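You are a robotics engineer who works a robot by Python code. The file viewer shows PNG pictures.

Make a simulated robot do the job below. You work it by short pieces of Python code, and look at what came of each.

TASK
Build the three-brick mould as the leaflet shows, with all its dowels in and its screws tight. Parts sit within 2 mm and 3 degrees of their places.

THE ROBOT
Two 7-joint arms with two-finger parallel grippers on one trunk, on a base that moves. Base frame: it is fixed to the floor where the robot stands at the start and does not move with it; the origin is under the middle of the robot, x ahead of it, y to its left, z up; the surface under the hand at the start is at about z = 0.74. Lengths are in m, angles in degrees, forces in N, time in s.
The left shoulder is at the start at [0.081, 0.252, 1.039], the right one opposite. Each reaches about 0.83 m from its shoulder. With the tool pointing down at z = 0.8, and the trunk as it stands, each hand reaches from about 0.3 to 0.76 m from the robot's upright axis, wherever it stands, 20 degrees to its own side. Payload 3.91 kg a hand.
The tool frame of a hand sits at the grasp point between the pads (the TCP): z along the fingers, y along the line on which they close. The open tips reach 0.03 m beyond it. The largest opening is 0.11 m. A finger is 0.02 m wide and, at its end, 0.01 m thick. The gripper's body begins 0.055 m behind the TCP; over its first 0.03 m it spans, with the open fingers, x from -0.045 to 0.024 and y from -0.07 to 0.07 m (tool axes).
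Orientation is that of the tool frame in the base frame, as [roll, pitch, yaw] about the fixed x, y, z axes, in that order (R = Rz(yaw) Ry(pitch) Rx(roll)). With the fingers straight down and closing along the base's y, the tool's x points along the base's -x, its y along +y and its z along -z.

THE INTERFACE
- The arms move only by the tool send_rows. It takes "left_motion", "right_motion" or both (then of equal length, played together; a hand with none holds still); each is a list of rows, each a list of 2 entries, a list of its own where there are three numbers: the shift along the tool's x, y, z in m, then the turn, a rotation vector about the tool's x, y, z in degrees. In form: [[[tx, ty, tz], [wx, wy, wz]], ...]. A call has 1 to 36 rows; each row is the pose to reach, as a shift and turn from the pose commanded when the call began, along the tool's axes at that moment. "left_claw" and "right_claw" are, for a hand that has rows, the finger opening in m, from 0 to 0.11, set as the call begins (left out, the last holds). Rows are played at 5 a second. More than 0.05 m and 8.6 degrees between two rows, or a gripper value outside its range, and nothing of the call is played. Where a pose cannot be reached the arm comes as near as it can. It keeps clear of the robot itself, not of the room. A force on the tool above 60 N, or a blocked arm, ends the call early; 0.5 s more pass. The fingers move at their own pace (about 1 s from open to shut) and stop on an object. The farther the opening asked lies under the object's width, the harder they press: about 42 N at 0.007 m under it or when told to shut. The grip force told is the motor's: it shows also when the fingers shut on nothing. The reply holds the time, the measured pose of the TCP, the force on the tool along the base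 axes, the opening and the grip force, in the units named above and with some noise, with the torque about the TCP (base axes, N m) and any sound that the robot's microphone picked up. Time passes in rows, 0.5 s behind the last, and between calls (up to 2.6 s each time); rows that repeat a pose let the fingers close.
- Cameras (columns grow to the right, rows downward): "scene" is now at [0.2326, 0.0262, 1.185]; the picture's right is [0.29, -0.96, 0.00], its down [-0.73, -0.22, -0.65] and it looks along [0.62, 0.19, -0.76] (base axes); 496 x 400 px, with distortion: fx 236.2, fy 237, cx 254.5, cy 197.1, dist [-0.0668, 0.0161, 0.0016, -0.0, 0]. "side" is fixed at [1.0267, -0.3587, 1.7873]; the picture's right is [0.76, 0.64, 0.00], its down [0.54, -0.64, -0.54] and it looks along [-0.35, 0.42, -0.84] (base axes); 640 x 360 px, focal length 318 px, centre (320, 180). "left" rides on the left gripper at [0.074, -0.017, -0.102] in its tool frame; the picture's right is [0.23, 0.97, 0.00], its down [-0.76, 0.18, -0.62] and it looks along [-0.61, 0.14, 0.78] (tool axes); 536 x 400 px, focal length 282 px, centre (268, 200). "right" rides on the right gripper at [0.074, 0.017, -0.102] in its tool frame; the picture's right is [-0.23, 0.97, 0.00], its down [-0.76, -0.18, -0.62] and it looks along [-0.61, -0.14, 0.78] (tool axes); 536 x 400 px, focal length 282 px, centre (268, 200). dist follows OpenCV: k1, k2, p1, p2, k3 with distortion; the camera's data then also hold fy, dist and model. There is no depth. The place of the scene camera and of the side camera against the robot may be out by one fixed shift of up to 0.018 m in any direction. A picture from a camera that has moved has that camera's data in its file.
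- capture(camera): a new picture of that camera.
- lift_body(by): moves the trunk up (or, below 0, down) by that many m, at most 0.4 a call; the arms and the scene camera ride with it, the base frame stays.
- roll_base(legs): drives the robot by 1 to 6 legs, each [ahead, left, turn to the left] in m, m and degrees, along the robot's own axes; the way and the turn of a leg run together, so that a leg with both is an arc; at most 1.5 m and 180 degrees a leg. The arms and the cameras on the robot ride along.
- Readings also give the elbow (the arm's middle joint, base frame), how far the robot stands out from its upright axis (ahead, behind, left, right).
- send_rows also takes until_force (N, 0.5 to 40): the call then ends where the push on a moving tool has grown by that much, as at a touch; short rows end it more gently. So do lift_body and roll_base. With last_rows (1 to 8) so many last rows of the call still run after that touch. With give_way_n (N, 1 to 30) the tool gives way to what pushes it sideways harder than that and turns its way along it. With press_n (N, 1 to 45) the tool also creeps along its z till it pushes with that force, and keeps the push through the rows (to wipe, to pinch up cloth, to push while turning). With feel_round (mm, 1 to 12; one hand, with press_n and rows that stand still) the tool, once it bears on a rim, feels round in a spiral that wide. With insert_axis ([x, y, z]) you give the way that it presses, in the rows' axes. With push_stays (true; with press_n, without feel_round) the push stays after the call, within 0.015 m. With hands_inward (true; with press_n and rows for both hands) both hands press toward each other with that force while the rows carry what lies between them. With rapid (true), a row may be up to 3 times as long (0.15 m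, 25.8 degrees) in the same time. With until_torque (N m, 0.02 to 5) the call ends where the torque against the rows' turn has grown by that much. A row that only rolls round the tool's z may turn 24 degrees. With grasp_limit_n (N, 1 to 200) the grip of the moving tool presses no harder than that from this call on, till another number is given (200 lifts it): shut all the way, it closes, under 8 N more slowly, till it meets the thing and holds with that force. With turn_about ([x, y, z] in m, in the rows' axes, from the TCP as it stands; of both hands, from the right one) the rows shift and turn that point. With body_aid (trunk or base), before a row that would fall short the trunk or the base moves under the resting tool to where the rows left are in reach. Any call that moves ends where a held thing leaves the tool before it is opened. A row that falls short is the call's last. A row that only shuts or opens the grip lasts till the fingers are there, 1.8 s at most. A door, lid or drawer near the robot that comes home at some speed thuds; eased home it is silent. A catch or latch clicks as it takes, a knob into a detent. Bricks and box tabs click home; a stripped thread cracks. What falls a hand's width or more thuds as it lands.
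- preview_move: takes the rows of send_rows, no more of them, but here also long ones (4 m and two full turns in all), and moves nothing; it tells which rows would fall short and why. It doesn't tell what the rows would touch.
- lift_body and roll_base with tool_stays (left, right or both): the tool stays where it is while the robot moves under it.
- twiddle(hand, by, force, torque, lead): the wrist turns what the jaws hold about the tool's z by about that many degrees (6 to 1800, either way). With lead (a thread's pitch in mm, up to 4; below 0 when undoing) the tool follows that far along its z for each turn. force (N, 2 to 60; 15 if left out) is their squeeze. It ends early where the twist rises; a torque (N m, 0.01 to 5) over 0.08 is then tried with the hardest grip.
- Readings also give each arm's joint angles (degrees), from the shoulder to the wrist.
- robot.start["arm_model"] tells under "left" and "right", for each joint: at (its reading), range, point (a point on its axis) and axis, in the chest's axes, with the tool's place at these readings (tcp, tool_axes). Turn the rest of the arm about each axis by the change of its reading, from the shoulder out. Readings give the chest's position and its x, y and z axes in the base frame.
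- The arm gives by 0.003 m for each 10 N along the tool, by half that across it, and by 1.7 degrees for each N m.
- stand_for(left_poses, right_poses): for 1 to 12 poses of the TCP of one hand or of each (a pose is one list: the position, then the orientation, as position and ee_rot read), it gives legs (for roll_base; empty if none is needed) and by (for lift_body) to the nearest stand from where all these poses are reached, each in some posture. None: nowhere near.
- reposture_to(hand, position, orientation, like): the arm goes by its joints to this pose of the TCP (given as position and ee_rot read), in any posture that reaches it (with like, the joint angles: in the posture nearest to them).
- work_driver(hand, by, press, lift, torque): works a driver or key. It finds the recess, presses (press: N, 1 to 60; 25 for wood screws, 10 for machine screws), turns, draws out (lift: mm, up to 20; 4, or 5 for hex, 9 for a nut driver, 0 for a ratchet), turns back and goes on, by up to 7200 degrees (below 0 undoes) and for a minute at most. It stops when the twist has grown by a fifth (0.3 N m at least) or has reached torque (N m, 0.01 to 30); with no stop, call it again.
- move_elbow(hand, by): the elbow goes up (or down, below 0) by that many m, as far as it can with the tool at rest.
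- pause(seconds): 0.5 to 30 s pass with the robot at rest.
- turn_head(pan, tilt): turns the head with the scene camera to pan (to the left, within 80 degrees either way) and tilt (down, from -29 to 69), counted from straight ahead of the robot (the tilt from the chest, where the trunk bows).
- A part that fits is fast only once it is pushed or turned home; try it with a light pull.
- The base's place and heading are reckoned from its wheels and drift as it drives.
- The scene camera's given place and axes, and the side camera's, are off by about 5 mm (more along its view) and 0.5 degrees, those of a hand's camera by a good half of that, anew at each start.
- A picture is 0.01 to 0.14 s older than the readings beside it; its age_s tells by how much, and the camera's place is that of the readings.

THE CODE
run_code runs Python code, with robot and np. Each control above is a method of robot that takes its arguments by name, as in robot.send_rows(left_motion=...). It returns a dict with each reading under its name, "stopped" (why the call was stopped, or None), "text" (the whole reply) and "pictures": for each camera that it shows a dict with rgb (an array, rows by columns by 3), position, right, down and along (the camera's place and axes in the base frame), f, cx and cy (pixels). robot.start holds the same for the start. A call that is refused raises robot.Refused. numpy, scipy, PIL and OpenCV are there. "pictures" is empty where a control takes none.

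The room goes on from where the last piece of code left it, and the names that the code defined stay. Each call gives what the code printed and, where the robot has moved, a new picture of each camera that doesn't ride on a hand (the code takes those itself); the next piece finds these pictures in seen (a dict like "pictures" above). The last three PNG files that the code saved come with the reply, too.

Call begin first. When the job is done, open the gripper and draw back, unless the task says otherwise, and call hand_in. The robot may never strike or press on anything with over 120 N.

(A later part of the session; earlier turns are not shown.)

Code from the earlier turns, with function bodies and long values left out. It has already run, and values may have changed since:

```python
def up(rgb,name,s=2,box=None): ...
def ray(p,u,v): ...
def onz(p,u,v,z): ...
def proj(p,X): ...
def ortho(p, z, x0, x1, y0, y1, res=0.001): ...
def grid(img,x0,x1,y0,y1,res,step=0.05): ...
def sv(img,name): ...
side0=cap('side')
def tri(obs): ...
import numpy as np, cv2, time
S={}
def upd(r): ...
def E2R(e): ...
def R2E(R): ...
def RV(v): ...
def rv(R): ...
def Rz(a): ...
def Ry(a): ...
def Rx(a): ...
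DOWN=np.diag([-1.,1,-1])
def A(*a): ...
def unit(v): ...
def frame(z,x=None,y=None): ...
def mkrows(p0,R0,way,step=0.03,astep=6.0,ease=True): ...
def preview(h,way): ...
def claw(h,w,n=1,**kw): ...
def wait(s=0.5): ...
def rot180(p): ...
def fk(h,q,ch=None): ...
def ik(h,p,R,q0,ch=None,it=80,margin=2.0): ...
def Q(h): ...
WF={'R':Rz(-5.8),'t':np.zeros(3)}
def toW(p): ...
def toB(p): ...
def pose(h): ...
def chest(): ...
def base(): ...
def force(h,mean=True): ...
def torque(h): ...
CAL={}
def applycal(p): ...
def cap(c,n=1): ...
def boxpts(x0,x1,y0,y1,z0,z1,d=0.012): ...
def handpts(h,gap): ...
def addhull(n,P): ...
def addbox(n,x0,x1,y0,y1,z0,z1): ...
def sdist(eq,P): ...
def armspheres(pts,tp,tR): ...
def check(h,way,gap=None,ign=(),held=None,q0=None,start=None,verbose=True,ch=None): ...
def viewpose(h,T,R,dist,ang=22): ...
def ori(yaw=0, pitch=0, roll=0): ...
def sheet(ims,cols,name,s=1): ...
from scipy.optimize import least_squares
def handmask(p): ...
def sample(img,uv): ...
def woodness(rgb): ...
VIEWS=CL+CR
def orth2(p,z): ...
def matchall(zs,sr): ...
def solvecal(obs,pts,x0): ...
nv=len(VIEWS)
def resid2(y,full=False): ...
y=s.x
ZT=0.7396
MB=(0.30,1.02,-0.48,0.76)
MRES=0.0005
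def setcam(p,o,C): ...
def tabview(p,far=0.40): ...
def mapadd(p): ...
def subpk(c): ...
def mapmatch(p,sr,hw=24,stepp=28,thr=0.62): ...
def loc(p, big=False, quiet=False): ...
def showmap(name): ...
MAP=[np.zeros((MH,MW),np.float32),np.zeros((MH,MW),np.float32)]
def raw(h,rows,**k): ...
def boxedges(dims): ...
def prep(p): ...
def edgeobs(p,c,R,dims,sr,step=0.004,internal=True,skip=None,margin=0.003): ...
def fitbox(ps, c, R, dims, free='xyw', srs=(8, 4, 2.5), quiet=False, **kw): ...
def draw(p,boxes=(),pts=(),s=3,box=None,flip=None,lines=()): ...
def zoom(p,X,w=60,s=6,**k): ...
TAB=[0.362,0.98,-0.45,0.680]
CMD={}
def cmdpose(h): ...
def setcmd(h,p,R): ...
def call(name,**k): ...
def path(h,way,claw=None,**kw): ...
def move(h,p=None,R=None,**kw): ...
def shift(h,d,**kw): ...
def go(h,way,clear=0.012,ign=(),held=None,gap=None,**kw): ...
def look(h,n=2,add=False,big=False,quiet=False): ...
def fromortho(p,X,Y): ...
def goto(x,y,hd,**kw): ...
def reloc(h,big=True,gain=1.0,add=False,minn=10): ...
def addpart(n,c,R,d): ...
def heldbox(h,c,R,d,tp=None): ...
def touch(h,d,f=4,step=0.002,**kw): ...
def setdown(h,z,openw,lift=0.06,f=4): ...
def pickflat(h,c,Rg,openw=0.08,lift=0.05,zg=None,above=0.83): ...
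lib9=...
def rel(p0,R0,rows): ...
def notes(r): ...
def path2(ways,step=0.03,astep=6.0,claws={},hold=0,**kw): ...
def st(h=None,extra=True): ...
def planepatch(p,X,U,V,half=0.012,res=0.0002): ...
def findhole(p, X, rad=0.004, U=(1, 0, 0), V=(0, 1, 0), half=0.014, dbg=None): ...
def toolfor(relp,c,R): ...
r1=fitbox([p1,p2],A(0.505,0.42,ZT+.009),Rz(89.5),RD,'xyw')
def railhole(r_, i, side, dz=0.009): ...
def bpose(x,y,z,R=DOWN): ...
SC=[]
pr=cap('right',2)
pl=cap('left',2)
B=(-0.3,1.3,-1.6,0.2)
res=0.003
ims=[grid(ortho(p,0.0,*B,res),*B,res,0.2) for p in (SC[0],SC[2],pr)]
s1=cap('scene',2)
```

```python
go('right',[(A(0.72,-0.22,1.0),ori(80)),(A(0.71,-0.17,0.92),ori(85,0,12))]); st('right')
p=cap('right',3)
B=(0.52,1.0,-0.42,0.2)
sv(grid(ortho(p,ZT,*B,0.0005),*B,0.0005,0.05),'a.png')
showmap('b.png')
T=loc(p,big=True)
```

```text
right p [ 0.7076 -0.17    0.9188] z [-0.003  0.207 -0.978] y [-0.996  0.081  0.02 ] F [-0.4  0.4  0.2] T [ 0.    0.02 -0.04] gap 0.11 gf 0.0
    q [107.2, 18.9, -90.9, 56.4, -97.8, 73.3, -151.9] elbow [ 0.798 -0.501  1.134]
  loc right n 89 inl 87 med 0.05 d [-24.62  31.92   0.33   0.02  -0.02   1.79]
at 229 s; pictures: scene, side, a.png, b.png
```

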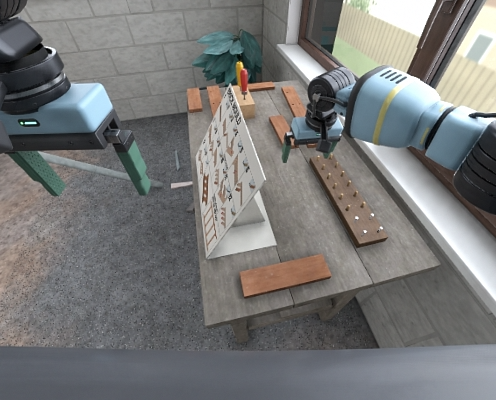

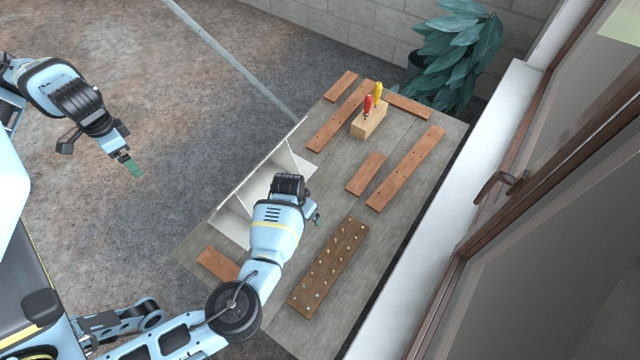

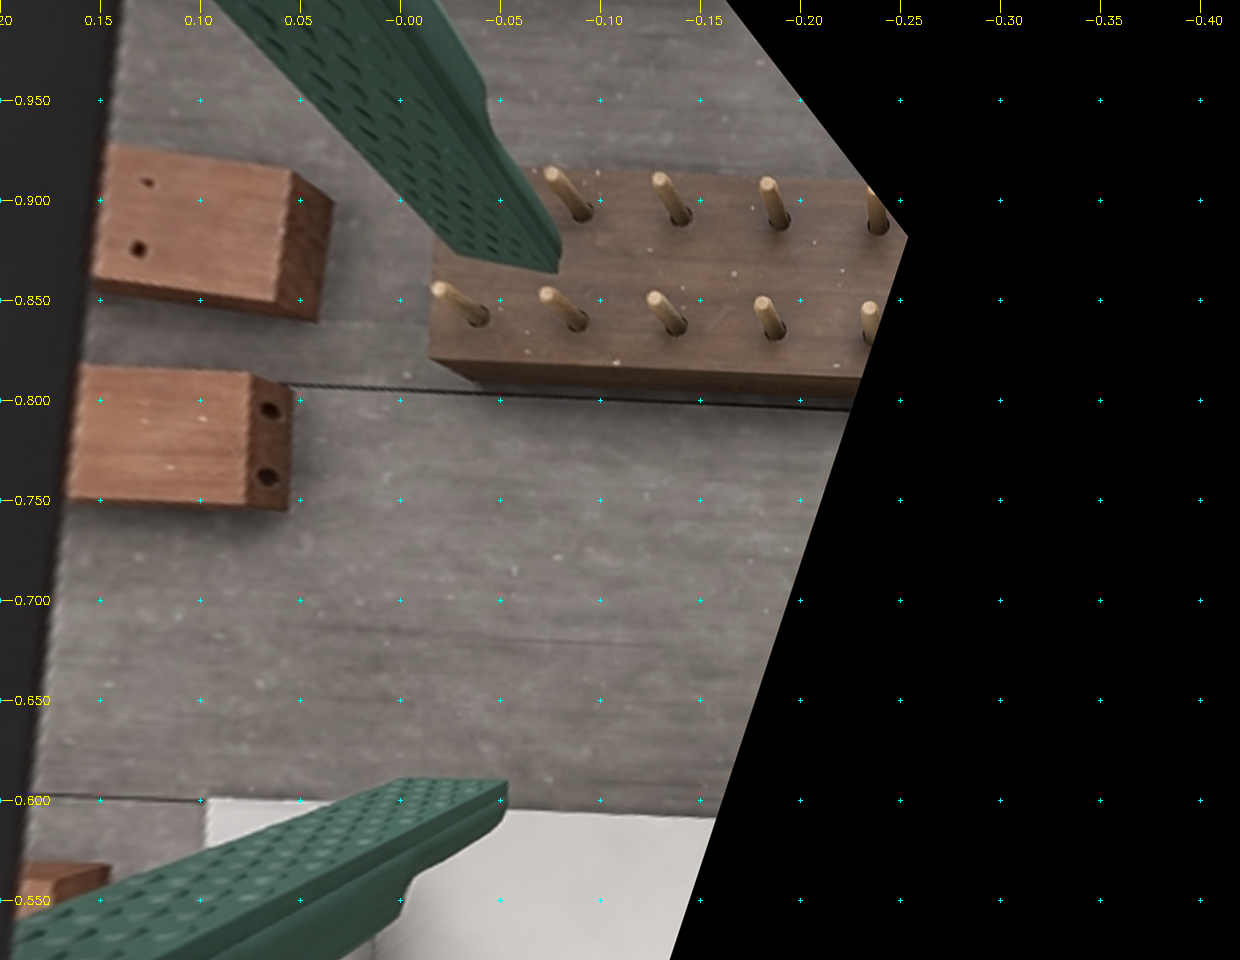

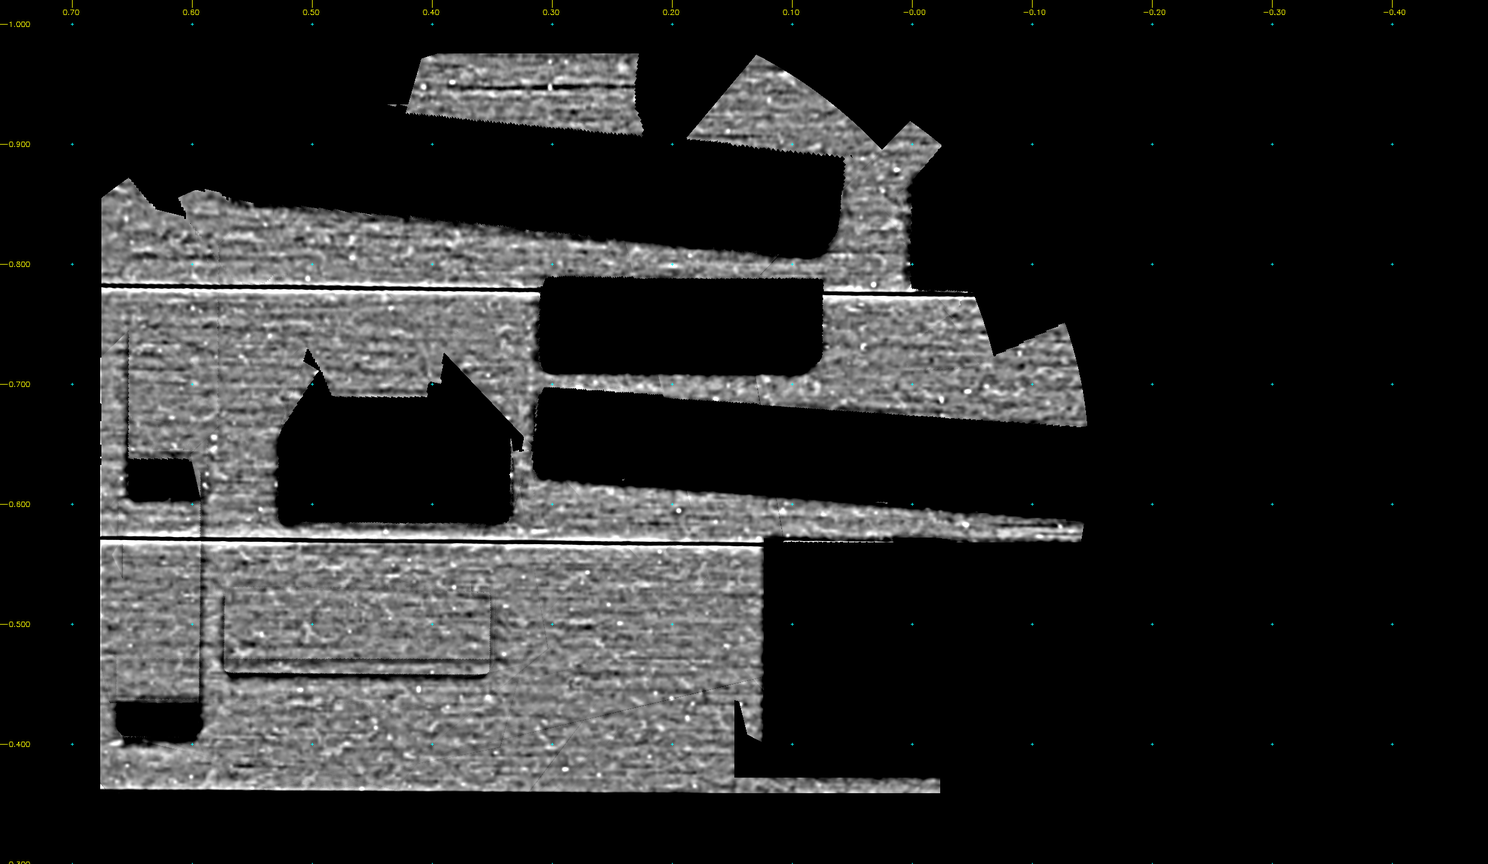

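```python
lib11 = r'''
def coarse(p,rng=0.09,angs=np.arange(-6,6.1,0.75)):
    (r0,r1,c0,c1),hp,m,q=tabview(p); m=m&(q>1.5); t=np.clip(hp,-0.04,0.04)*m
    rr,cc=np.where(m)
    if len(rr)<8000: return None
    a0,a1,b0,b1=rr.min(),rr.max(),cc.min(),cc.max(); t=t[a0:a1,b0:b1].astype(np.float32)
    M=np.clip(MAP[0]/(MAP[1]+1e-9),-0.04,0.04).astype(np.float32); k=int(rng/MRES); Mp=np.pad(M,k)[r0+a0:r0+a1+2*k,c0+b0:c0+b1+2*k]
    wh=lambda z:(lambda y:y-cv2.blur(y,(21,1)))(cv2.resize(z[:z.shape[0]//2*2,:z.shape[1]//2*2],None,fx=.5,fy=.5,interpolation=cv2.INTER_AREA))
    Mp=wh(Mp); ctr=(t.shape[1]/2,t.shape[0]/2); best=[]
    for a in angs:
        tt=wh(cv2.warpAffine(t,cv2.getRotationMatrix2D(ctr,a,1),t.shape[::-1])); c=cv2.matchTemplate(Mp,tt,cv2.TM_CCORR)
        _,mx,_,(x,y)=cv2.minMaxLoc(c); best.append((mx,mx/(c.std()+1e-9),a,x,y))
    mx,z,a,x,y=max(best)
    cw=A(MB[1]-(r0+a0+ctr[1])*MRES,MB[3]-(c0+b0+ctr[0])*MRES,0); d=-A(2*y-k,2*x-k,0)*MRES
    return Rz(a),cw+d-Rz(a)@cw,z,a,d
def applyW(Rr,t): WF['R']=Rr@WF['R']; WF['t']=Rr@WF['t']+t
def reloc(h,big=True,add=False,minn=8,wide=False):
    if wide:
        p=cap(h,2); c=coarse(p)
        if c is None or c[2]<6: print(c); raise RuntimeError('no coarse localisation')
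        print('  coarse z %.1f ang %.2f'%c[2:4],(c[4]*1000).round(0)); applyW(c[0],c[1])
    p=look(h,2,big=big)
    if p['T'] is None or p['locn']<minn: raise RuntimeError('no localisation')
    x=p['locx']; c=p['tcp'][0]; Rr=Rz(x[5] if big else 0); t=c+A(x[0],x[1],0)/1000-Rr@c
    applyW(Rr,t)
    if add: mapadd(p)
    return p
'''
open('lib11.py','w').write(lib11); exec(lib11)
t=time.time(); pa=reloc('right',wide=True,add=True); print(time.time()-t, base())
TAB[2]=-0.44
TV=[pa]
for P,R in [(A(0.72,-0.24,0.89),ori(80)),(A(0.74,-0.33,0.88),ori(70)),(A(0.82,-0.31,0.86),ori(80)),(A(0.80,-0.20,0.87),ori(80,0,10))]:
    go('right',[(P,R)]); TV.append(look('right',3,add=True)); print(toW(S['right_elbow']))
sheet([rot180(p)[130:] for p in TV[2:]],1,'a.png',2.2)
```

```text
coarse z 27.6 ang 1.50 [-27.  34.  -0.]
  loc right n 89 inl 87 med 0.06 d [ 0.29 -0.07  0.32  0.01 -0.03  0.29]
5.065531253814697 [ 0.3732 -0.7599 76.378 ]
  loc right n 51 inl 51 med 0.04 d [ 2.48 -1.35 -0.22  0.01 -0.01 -0.03]
[ 0.8522 -0.5165  1.1242]
  loc right n 69 inl 69 med 0.04 d [ 1.69 -1.61 -0.14 -0.06 -0.03  0.01]
[ 0.9087 -0.5848  1.1285]
  loc right n 97 inl 95 med 0.04 d [ 0.85 -1.36 -0.23 -0.07  0.05  0.03]
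[ 0.9156 -0.5948  1.1219]
  loc right n 159 inl 157 med 0.04 d [ 0.74 -0.53 -0.02 -0.05  0.01 -0.12]
[ 0.8645 -0.5268  1.1218]
at 234 s; pictures: scene, side, a.png
```

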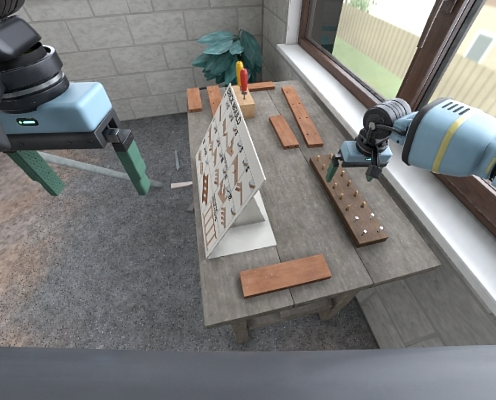

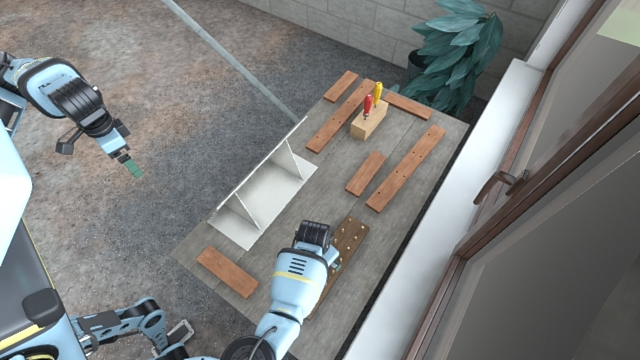

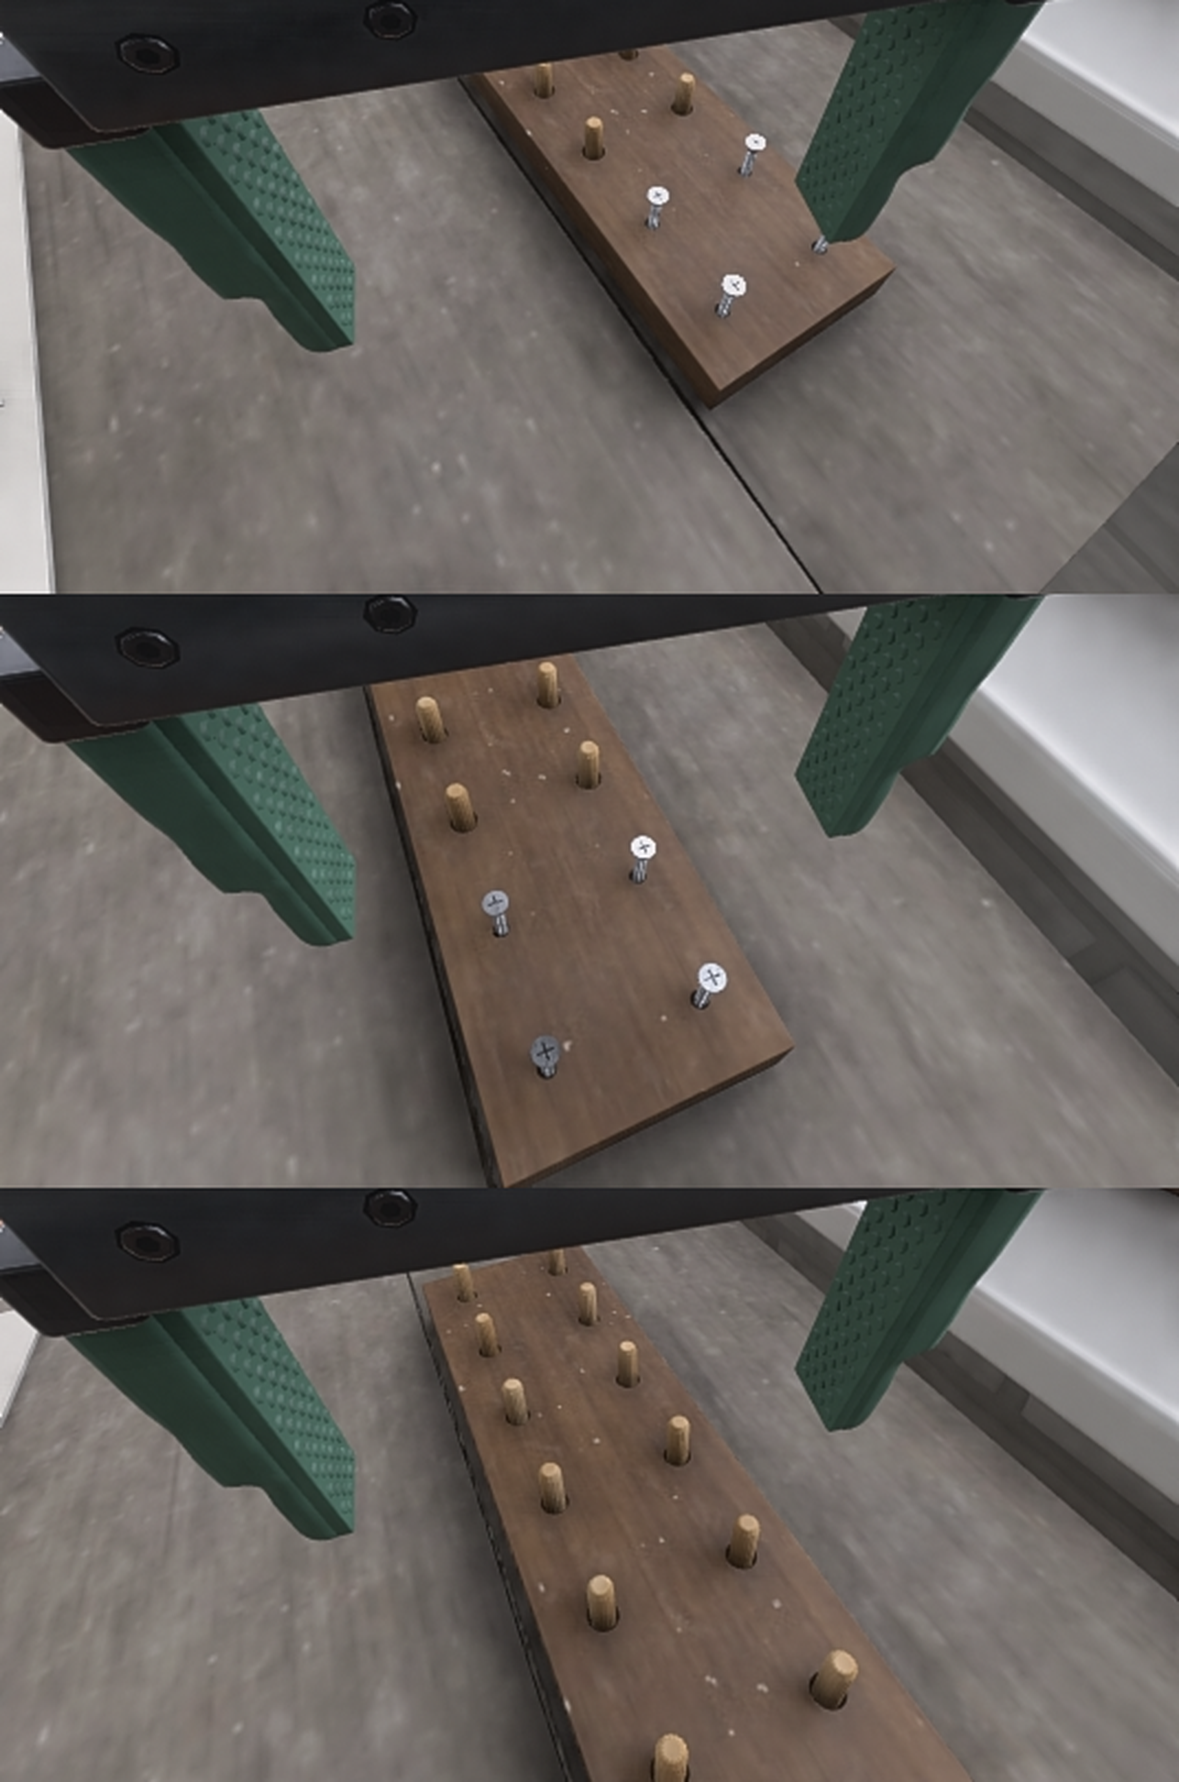

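```python
tray=fitbox(TV,A(0.826,-0.187,ZT+0.0105),Rz(89.5),(0.368,0.09,0.021),'xyzwabc',srs=(12,6,3))
f=lambda u,v,k:(535.5-(u+0.5)/2.2+0.5,399.5-((v-594*k+0.5)/2.2+130)+0.5)
obs_={'d5n':[(2,594,121,0),(3,457,791,1),(4,671,1746,2)],'d5f':[(2,687,78,0),(3,589,747,1),(4,841,1660,2)],'d4n':[(3,427,703,1),(4,601,1583,2)],'d4f':[(3,547,668,1),(4,748,1522,2)],
's0n':[(2,658,195,0),(3,495,903,1)],'s0f':[(2,755,142,0),(3,643,847,1)],'s1n':[(2,734,285,0),(3,545,1050,1)]}
for k,o in obs_.items(): print(k,tri([(TV[i],*f(u,v,kk)) for i,u,v,kk in o]))
zt=tray[0][2]+tray[2][2]/2
B=(0.77,0.89,-0.39,0.01)
sheet([grid(ortho(p,zt,*B,0.00025),*B,0.00025,0.02) for p in (TV[3],TV[4])],1,'a.png')
sheet([zoom(TV[3],A(0.80,-0.30,0.77),30,8),zoom(TV[3],A(0.85,-0.345,0.775),30,8),zoom(TV[4],A(0.85,-0.255,0.775),30,8)],3,'b.png')
```

```text
box c [ 0.8226 -0.177   0.7516] rv [ 0.    0.   89.31] dims [0.3507 0.0894 0.0237] n 348 med 0.09 sd [0.1  0.26 0.18 0.02 0.53 0.13 0.22]
d5n (array([ 0.7974, -0.2473,  0.7829]), [0.0005, 0.00054, 0.00032])
d5f (array([ 0.8473, -0.2478,  0.7827]), [0.00019, 0.00012, 0.00024])
d4n (array([ 0.7981, -0.2019,  0.7819]), [0.00013, 0.00013])
d4f (array([ 0.8478, -0.2033,  0.7829]), [9e-05, 9e-05])
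s0n (array([ 0.797 , -0.2932,  0.784 ]), [0.00014, 0.00014])
s0f (array([ 0.847 , -0.2934,  0.7835]), [0.00012, 0.00012])
s1n (array([ 0.7966, -0.3378,  0.7835]), [6e-05, 6e-05])
at 234 s; pictures: a.png, b.png
```

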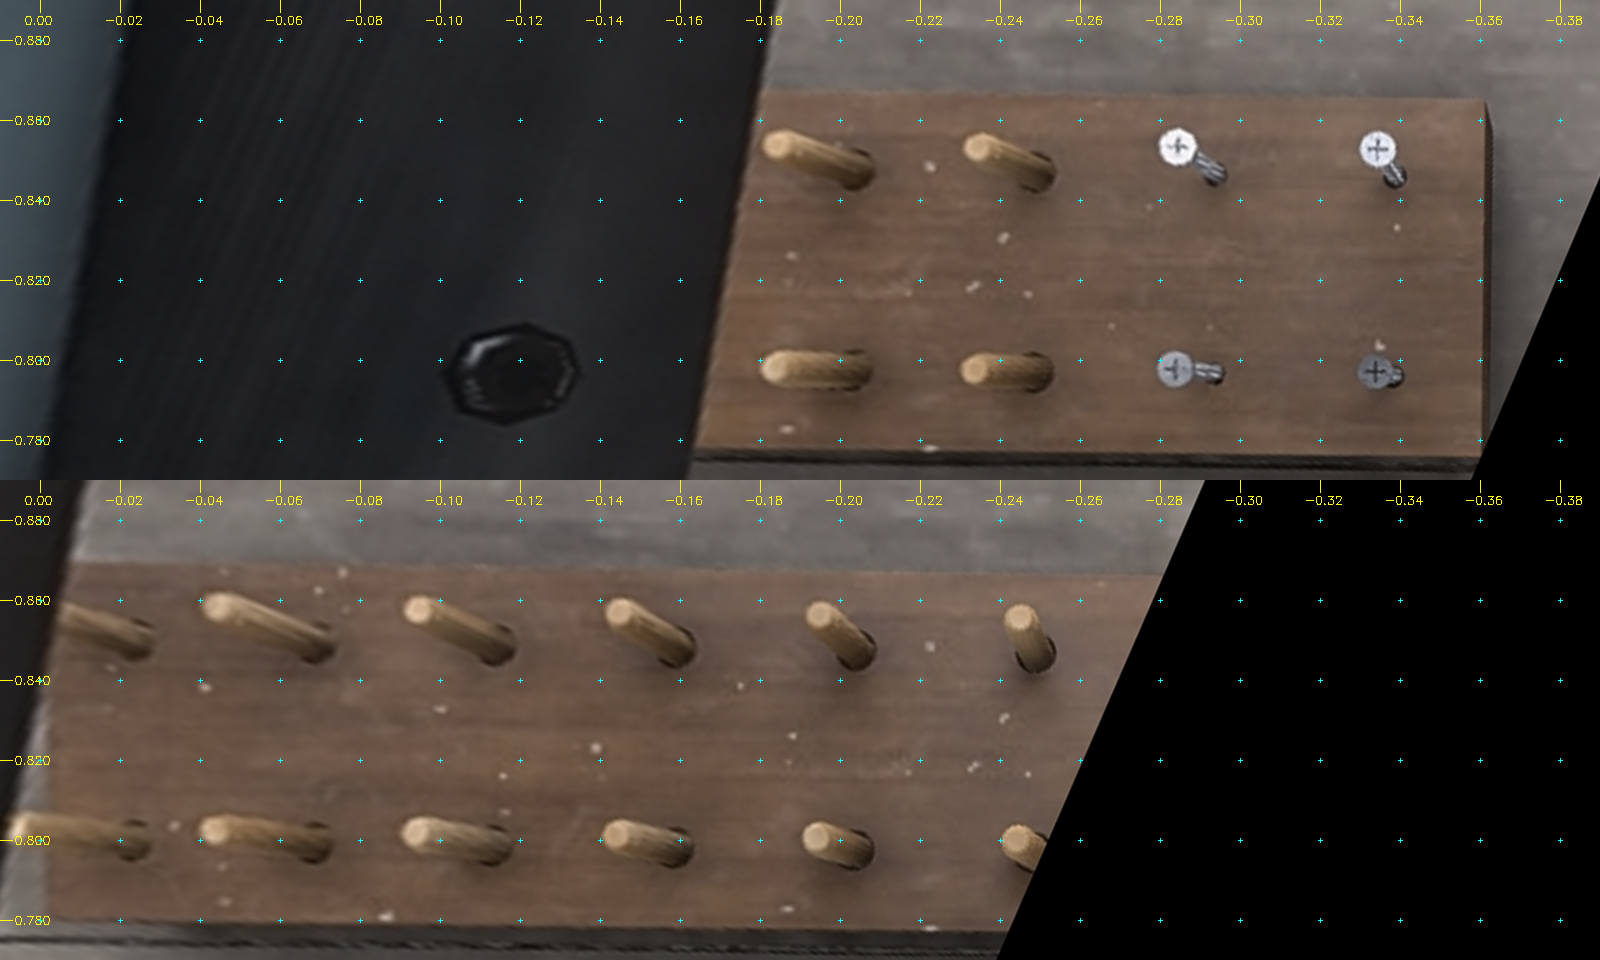

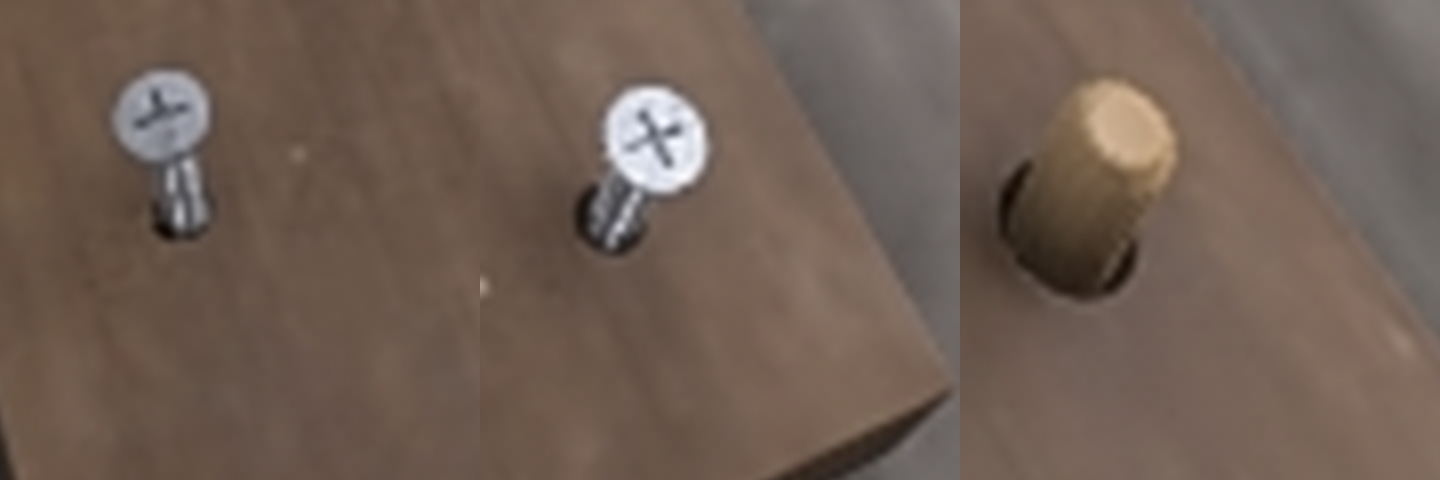

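```python
TRZ=0.7636; DTOP=0.7835
def slot(col,row): # col 0..7 from +Y end, row 0 near, 1 far
    return A(0.7972,-0.2478,0)+Rz(-0.62)@A(0.05*row,0.045*(5-col),DTOP)
addbox('tray',0.776,0.870,-0.363,0.0,0.74,0.785)
def servo(h,P,R,n=2,tol=0.0008):
    # bring the true TCP (by table texture) to P
    for i in range(n+1):
        p=look(h,2,quiet=True)
        if p['T'] is None or p['locn']<6: print('  servo: no loc'); return p
        e=np.array(P)-p['tcpt'][0]; ea=rv(R@p['tcpt'][1].T); print('  servo err',(e*1000).round(1),ea.round(2),p['locn'])
        if (np.abs(e).max()<tol and np.abs(ea).max()<0.6) or i==n: return p
        pc,Rc=cmdpose(h); move(h,pc+e*0.8,RV(ea*0.7)@Rc,hold=1)
h='right'; D=slot(5,0); Rg=ori(80)
go(h,[(A(D[0],D[1],0.85),Rg),(A(D[0],D[1],DTOP+0.036),Rg)],claw=0.024,ign=('tray',))
p=servo(h,A(D[0],D[1],DTOP+0.036),Rg)
a=zoom(p,D,60,5,pts=[D])
r=shift(h,[0,0,-0.020],step=0.004,until_force=4)
p=look(h); b=zoom(p,D,60,5,pts=[D]); print('dowel in tool',p['tcpt'][1].T@(D-p['tcpt'][0]))
sheet([a,b],2,'a.png')
```

```text
servo err [-0.7  0.   1.5] [0.15 0.31 0.18] 126
  servo err [-1.3  2.   1.3] [-0.02 -0.2  -0.39] 131
  servo err [ 1.3 -0.8 -3.1] [-0.02 -0.24  0.32] 131
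  loc right n 96 inl 96 med 0.05 d [-0.33 -0.64 -0.33 -0.07 -0.14  0.01]
dowel in tool [ 0.0006 -0.003   0.0177]
at 238 s; pictures: scene, side, a.png
```

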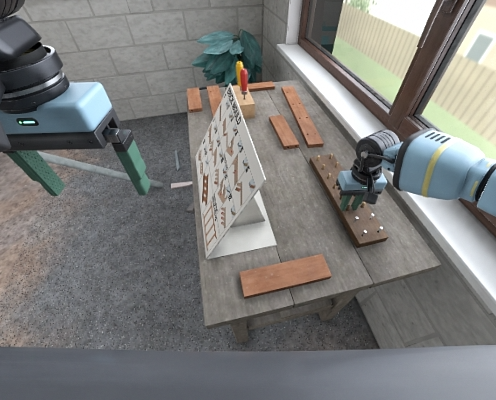

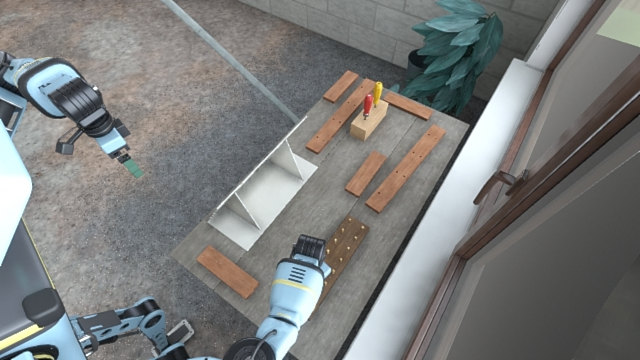

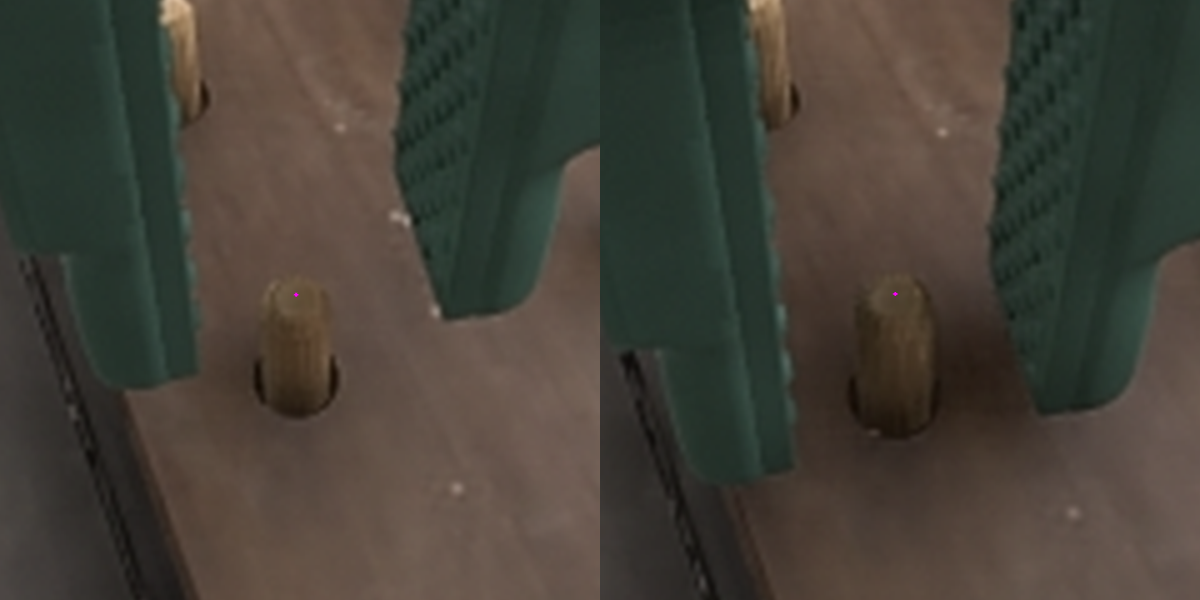

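```python
def fingerlines(p,gap):
    tp,tR=p.get('tcpt',p['tcp']); L=[]
    for y in(-gap/2,gap/2):
        c=[(.01,y,0),(.01,y,.03),(-.01,y,.03),(-.01,y,0)]
        L+=[(tp+tR@A(*c[i]),tp+tR@A(*c[i+1])) for i in range(3)]
    L.append((tp,tp+tR@A(0,0,.05))); return L
st('right'); print(p['tcp'][0],p['tcpt'][0],cmdpose('right')[0],D)
pl=cap('left',2)
sheet([zoom(p,D,60,6,pts=[D],lines=fingerlines(p,S['right_finger_gap'])),zoom(pl,pl['tcp'][0]+pl['tcp'][1]@A(0,.05,.02),60,6,lines=fingerlines(pl,S['left_finger_gap']))],2,'a.png')
sv(draw(TV[3],lines=fingerlines(TV[3],0.11),s=3,box=(0,60,536,280)),'b.png')
sv(draw(pl,lines=fingerlines(pl,S['left_finger_gap']),s=3,box=(0,60,536,280)),'c.png')
```

```text
right p [ 0.7948 -0.2461  0.8015] z [-0.005  0.003 -1.   ] y [-0.984  0.176  0.005] F [-0.3 -0.3  0.3] T [-0.01  0.01  0.01] gap 0.0236 gf 0.1
    q [97.9, 35.2, -95.4, 65.4, -95.6, 71.5, -151.6] elbow [ 0.86  -0.531  1.091]
[ 0.7948 -0.2461  0.8015] [ 0.7944 -0.2467  0.8012] [ 0.7953 -0.2461  0.8015] [ 0.7972 -0.2478  0.7835]
at 238 s; pictures: a.png, b.png, c.png
```

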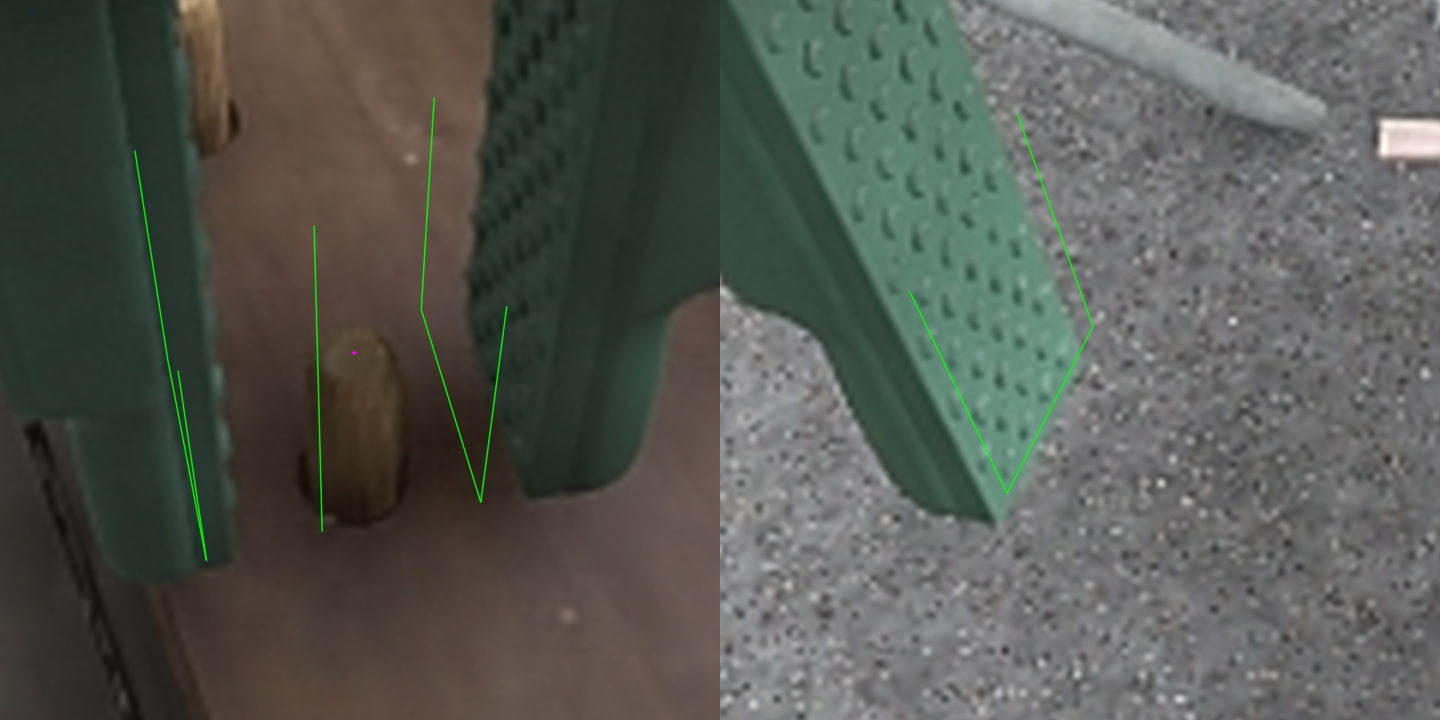

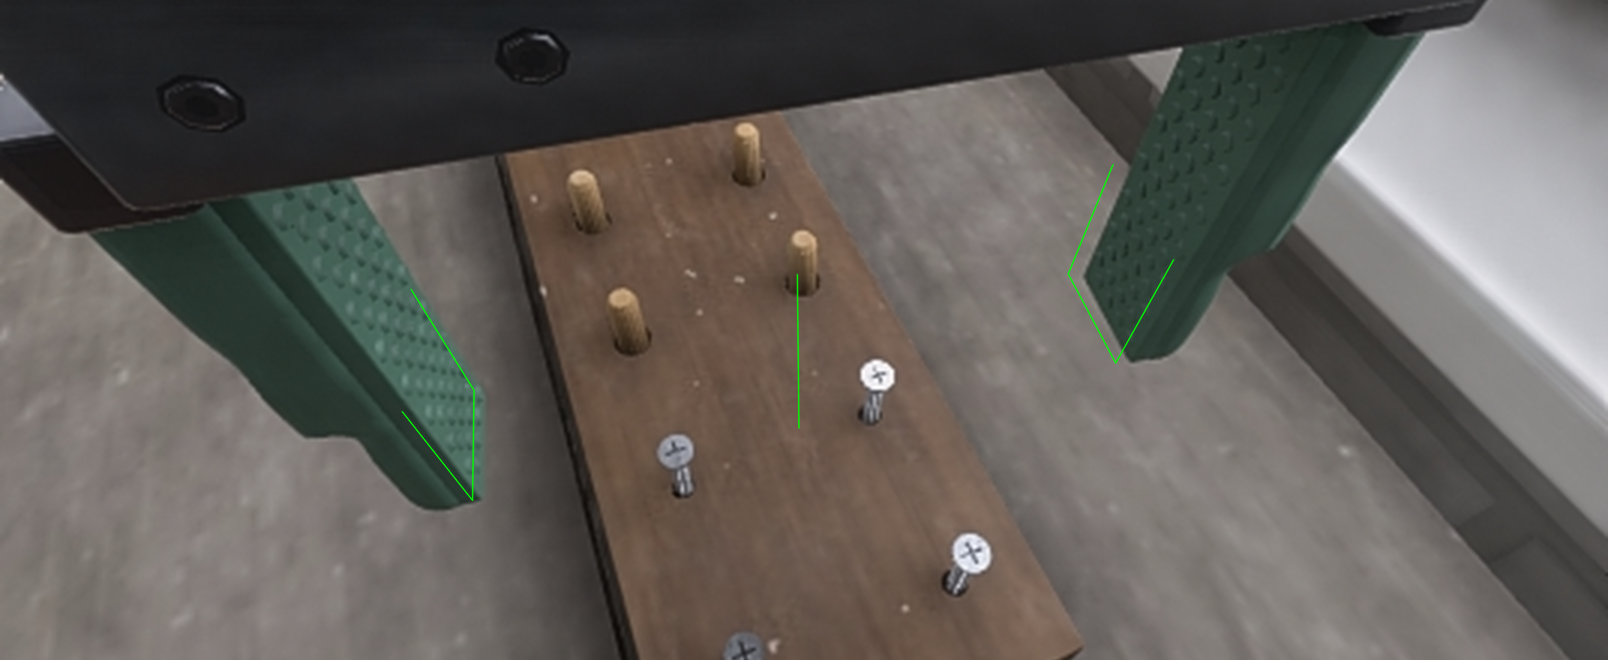

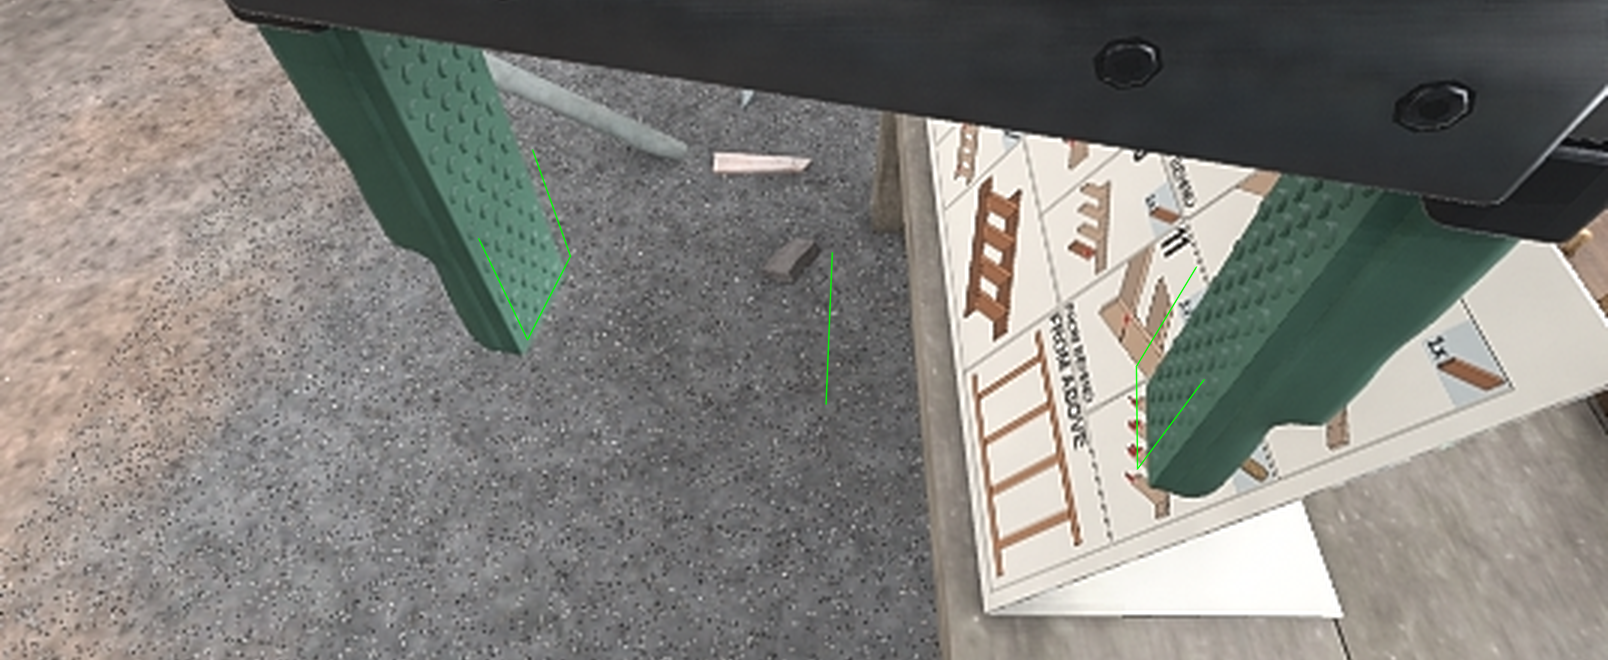

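```python
g=lambda u,v:(536-(u+0.5)/3-0.5,280-(v+0.5)/3-0.5)
u0,v0=proj(p,D)[0]; u0=int(u0);v0=int(v0)
g2=lambda u,v:(u0+60-(u+.5)/6-.5,v0+60-(v+.5)/6-.5)
OBF={'right':[(TV[3],1,.055,g(481,499)),(TV[3],-1,.055,g(485,396)),(TV[3],1,-.055,g(1132,361)),(TV[3],-1,-.055,g(1085,277)),(p,1,.0118,g2(233,563)),(p,1,-.0118,g2(527,497)),(p,-1,-.0118,g2(468,290))],
'left':[(pl,1,.05475,g(523,355)),(pl,-1,.05475,g(566,262)),(pl,1,-.05475,g(1150,485)),(pl,-1,-.05475,g(1148,385))]}
for hh,O in OBF.items():
    def f(x):
        o=[]
        for pp,sx,yy,uv in O:
            tp,tR=pp.get('tcpt',pp['tcp']); o+=list(proj(pp,tp+tR@(A(sx*x[3],yy+np.sign(yy)*x[4],0.03)+x[:3]))[0]-uv)
        return np.r_[o,x[4]*(300 if hh=='right' else 3000)]
    s=least_squares(f,[0,0,0,0.01,0]); print(hh,s.x*1000,s.fun.round(2))
for pp in (TV[3],pl): tp,tR=pp.get('tcpt',pp['tcp']); print(tR.T@(pp['position']-tp), tR.T@(pp['raw'][0]-pp['tcp'][0]))
```

```text
right [-0.1057 -2.8533  1.2583  9.9414  1.3329] [-1.1  -0.31  0.07  1.54 -0.81  0.08 -0.43  1.28  1.41  0.32  0.19  0.    0.71 -2.96  0.4 ]
left [ 3.9096 -1.4186 -2.0306  9.8765  0.    ] [ 0.19  0.91 -0.1  -1.58 -0.08 -0.65 -0.01  1.25  0.  ]
[ 0.0719  0.0157 -0.0997] [ 0.0733  0.016  -0.1012]
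[ 0.0791 -0.0143 -0.1036] [ 0.0763 -0.018  -0.102 ]
at 238 s; pictures: none, as the robot has not moved
```

```python
import copy
CAL0=copy.deepcopy(CAL)
Dv=y[14:].reshape(nv,6)
# true camera poses are known; regress their offset from the read pose
for hh,idx in(('left',range(0,11)),('right',range(11,23))):
    Aa=[];bb=[]
    for i in idx:
        pp=VIEWS[i]; tR=pp['tcp'][1]; Craw=np.stack(pp['raw'][1:],1)
        # position of a point near the TCP, carried by the camera
        k=Craw.T@(pp['tcp'][0]-pp['raw'][0]); d=pp['position']+pp['C']@k-pp['tcp'][0]
        Aa.append(np.c_[tR,np.eye(3)]); bb.append(d*1000)
    Aa=np.vstack(Aa);bb=np.concatenate(bb)
    for nm,cols in(('tool only',slice(0,3)),('tool+base',slice(0,6))):
        x_,res_,_,_=np.linalg.lstsq(Aa[:,cols],bb,rcond=None); sg=np.sqrt(res_[0]/(len(bb)-len(x_)))
        print(hh,nm,x_.round(2),'rms',round(sg,2),'sd',(sg*np.sqrt(np.diag(np.linalg.inv(Aa[:,cols].T@Aa[:,cols])))).round(2))
    pp=VIEWS[idx[0]]; print('  rot cal in tool', pp['tcp'][1].T@np.stack(pp['raw'][1:],1)@CAL[hh][3:])
```

```text
left tool only [ 2.59  4.36 -1.93] rms 0.67 sd [0.2 0.2 0.2]
left tool+base [ 2.74  4.39 -2.01  0.2  -0.07 -0.08] rms 0.7 sd [0.31 0.3  0.86 0.31 0.31 0.86]
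  rot cal in tool [-0.289  -0.1154 -0.1203]
right tool only [-1.7   0.43  1.47] rms 0.5 sd [0.14 0.14 0.14]
right tool+base [-1.97  0.33  1.39 -0.32  0.1  -0.08] rms 0.51 sd [0.29 0.27 0.74 0.28 0.27 0.74]
  rot cal in tool [-0.1285 -0.203  -0.3053]
at 238 s; pictures: none, as the robot has not moved
```

```python
lib12 = r'''
FO={'right':A(-0.0001,-0.00285,0.0010),'left':A(0.0025,-0.0014,0.0)}
def pose(h):
    R=WF['R']@E2R(S[h+'_ee_rot']); return toW(S[h+'_position'])+R@FO[h],R
_rel=rel if '_rel' not in globals() else _rel
def relh(h,p0,R0,rows): return _rel(p0-R0@FO[h],R0,[(p-R@FO[h],R) for p,R in rows])
def preview(h,way):
    p0,R0=cmdpose(h); rows=mkrows(p0,R0,way,0.1,30)[:36]
    return robot.preview_move(**{h+'_motion':relh(h,p0,R0,rows)})['text']
'''
open('lib12.py','w').write(lib12); exec(lib12)
src=lib9[lib9.index('def path2'):lib9.index('def st(')].replace("rel(*P0[h],rows[h][i:j])","relh(h,*P0[h],rows[h][i:j])"); exec(src); open('lib13.py','w').write(src)
CMD.clear()
h='right'
p=look(h); print('dowel in fingers',p['tcpt'][1].T@(D-p['tcpt'][0]))
claw(h,0.0,2,grasp_limit_n=25); st(h)
p=look(h); dof=p['tcpt'][1].T@(D-p['tcpt'][0]); print('dowel in fingers',dof); a=zoom(p,D,60,5,pts=[D])
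claw(h,0.0,1,grasp_limit_n=200); st(h,False)
shift(h,[0,0,0.03],step=0.004,until_force=6); st(h)
shift(h,[0,0,0.03],step=0.01)
p=cap(h,3); tp,tR=p['tcp']
b=zoom(p,tp+tR@A(0,0,0.03),60,5,pts=[tp+tR@(dof+A(0,0,z)) for z in(0,0.03,0.035,0.04)])
sheet([a,b],2,'a.png')
```

```text
loc right n 96 inl 95 med 0.05 d [-0.31 -0.65 -0.33 -0.06 -0.14  0.01]
dowel in fingers [ 0.0007 -0.0001  0.0167]
right p [ 0.7972 -0.2464  0.8004] z [ 0.002  0.001 -1.   ] y [-0.984  0.176 -0.002] F [0.1 0.  0.1] T [0.   0.   0.03] gap 0.0064 gf 32.4
    q [98.0, 35.0, -95.6, 65.4, -95.9, 71.7, -151.3] elbow [ 0.858 -0.531  1.09 ]
  loc right n 95 inl 95 med 0.04 d [ 1.44 -0.59  0.12 -0.07 -0.01  0.1 ]
dowel in fingers [0.001  0.0013 0.017 ]
right p [ 0.7971 -0.2463  0.8005] z [ 0.002  0.001 -1.   ] y [-0.984  0.176 -0.002] F [ 0.   0.3 -0.1] T [ 0.01 -0.04  0.  ] gap 0.0064 gf 32.2
right p [ 0.7973 -0.2458  0.8313] z [ 0.002  0.001 -1.   ] y [-0.984  0.176 -0.002] F [-0.2 -0.9 -0.7] T [ 0.01 -0.02  0.01] gap 0.0064 gf 32.3
    q [100.7, 36.8, -94.8, 68.9, -95.3, 74.8, -150.0] elbow [ 0.866 -0.537  1.106]
at 243 s; pictures: scene, side, a.png
```

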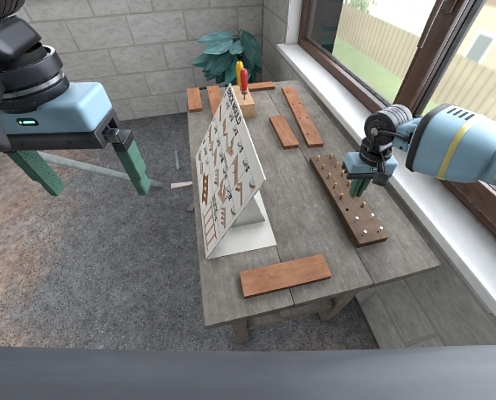

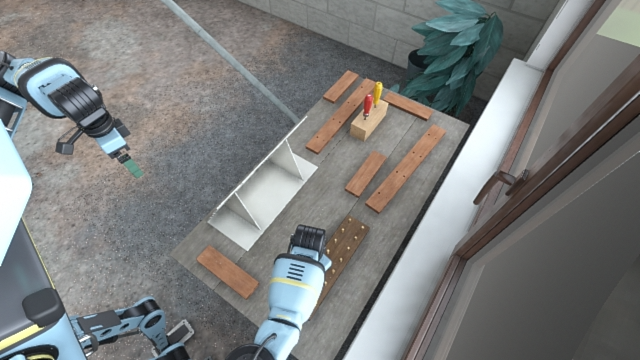

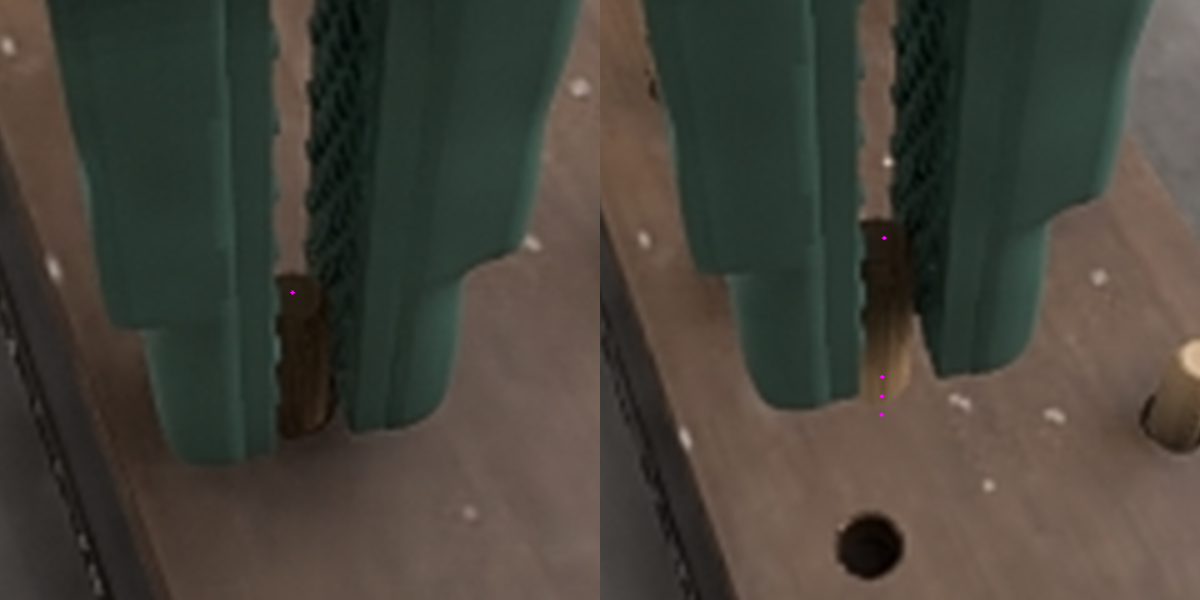

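```python
DOF=A(dof[0],0,dof[2]); DL=0.030
go('right',[(A(0.77,-0.25,0.95),ori(78)),bpose(0.56,-0.23,1.12)]); st('right')
B=(-0.6,0.9,-0.2,1.8);res=0.003
sd=cap('side',3); sc=cap('scene',3)
sheet([grid(ortho(p_,0.0,*B,res),*B,res,0.2) for p_ in (sd,sc)],2,'a.png',1.2)
```

```text
right p [ 0.7308 -0.2715  1.1213] z [-0.003  0.003 -1.   ] y [-0.971  0.237  0.003] F [-0.2  0.3  0.4] T [-0.02  0.02  0.04] gap 0.0064 gf 32.2
    q [127.3, 37.2, -86.5, 82.7, -80.5, 102.8, -132.8] elbow [ 0.868 -0.535  1.236]
at 246 s; pictures: scene, side, a.png
```

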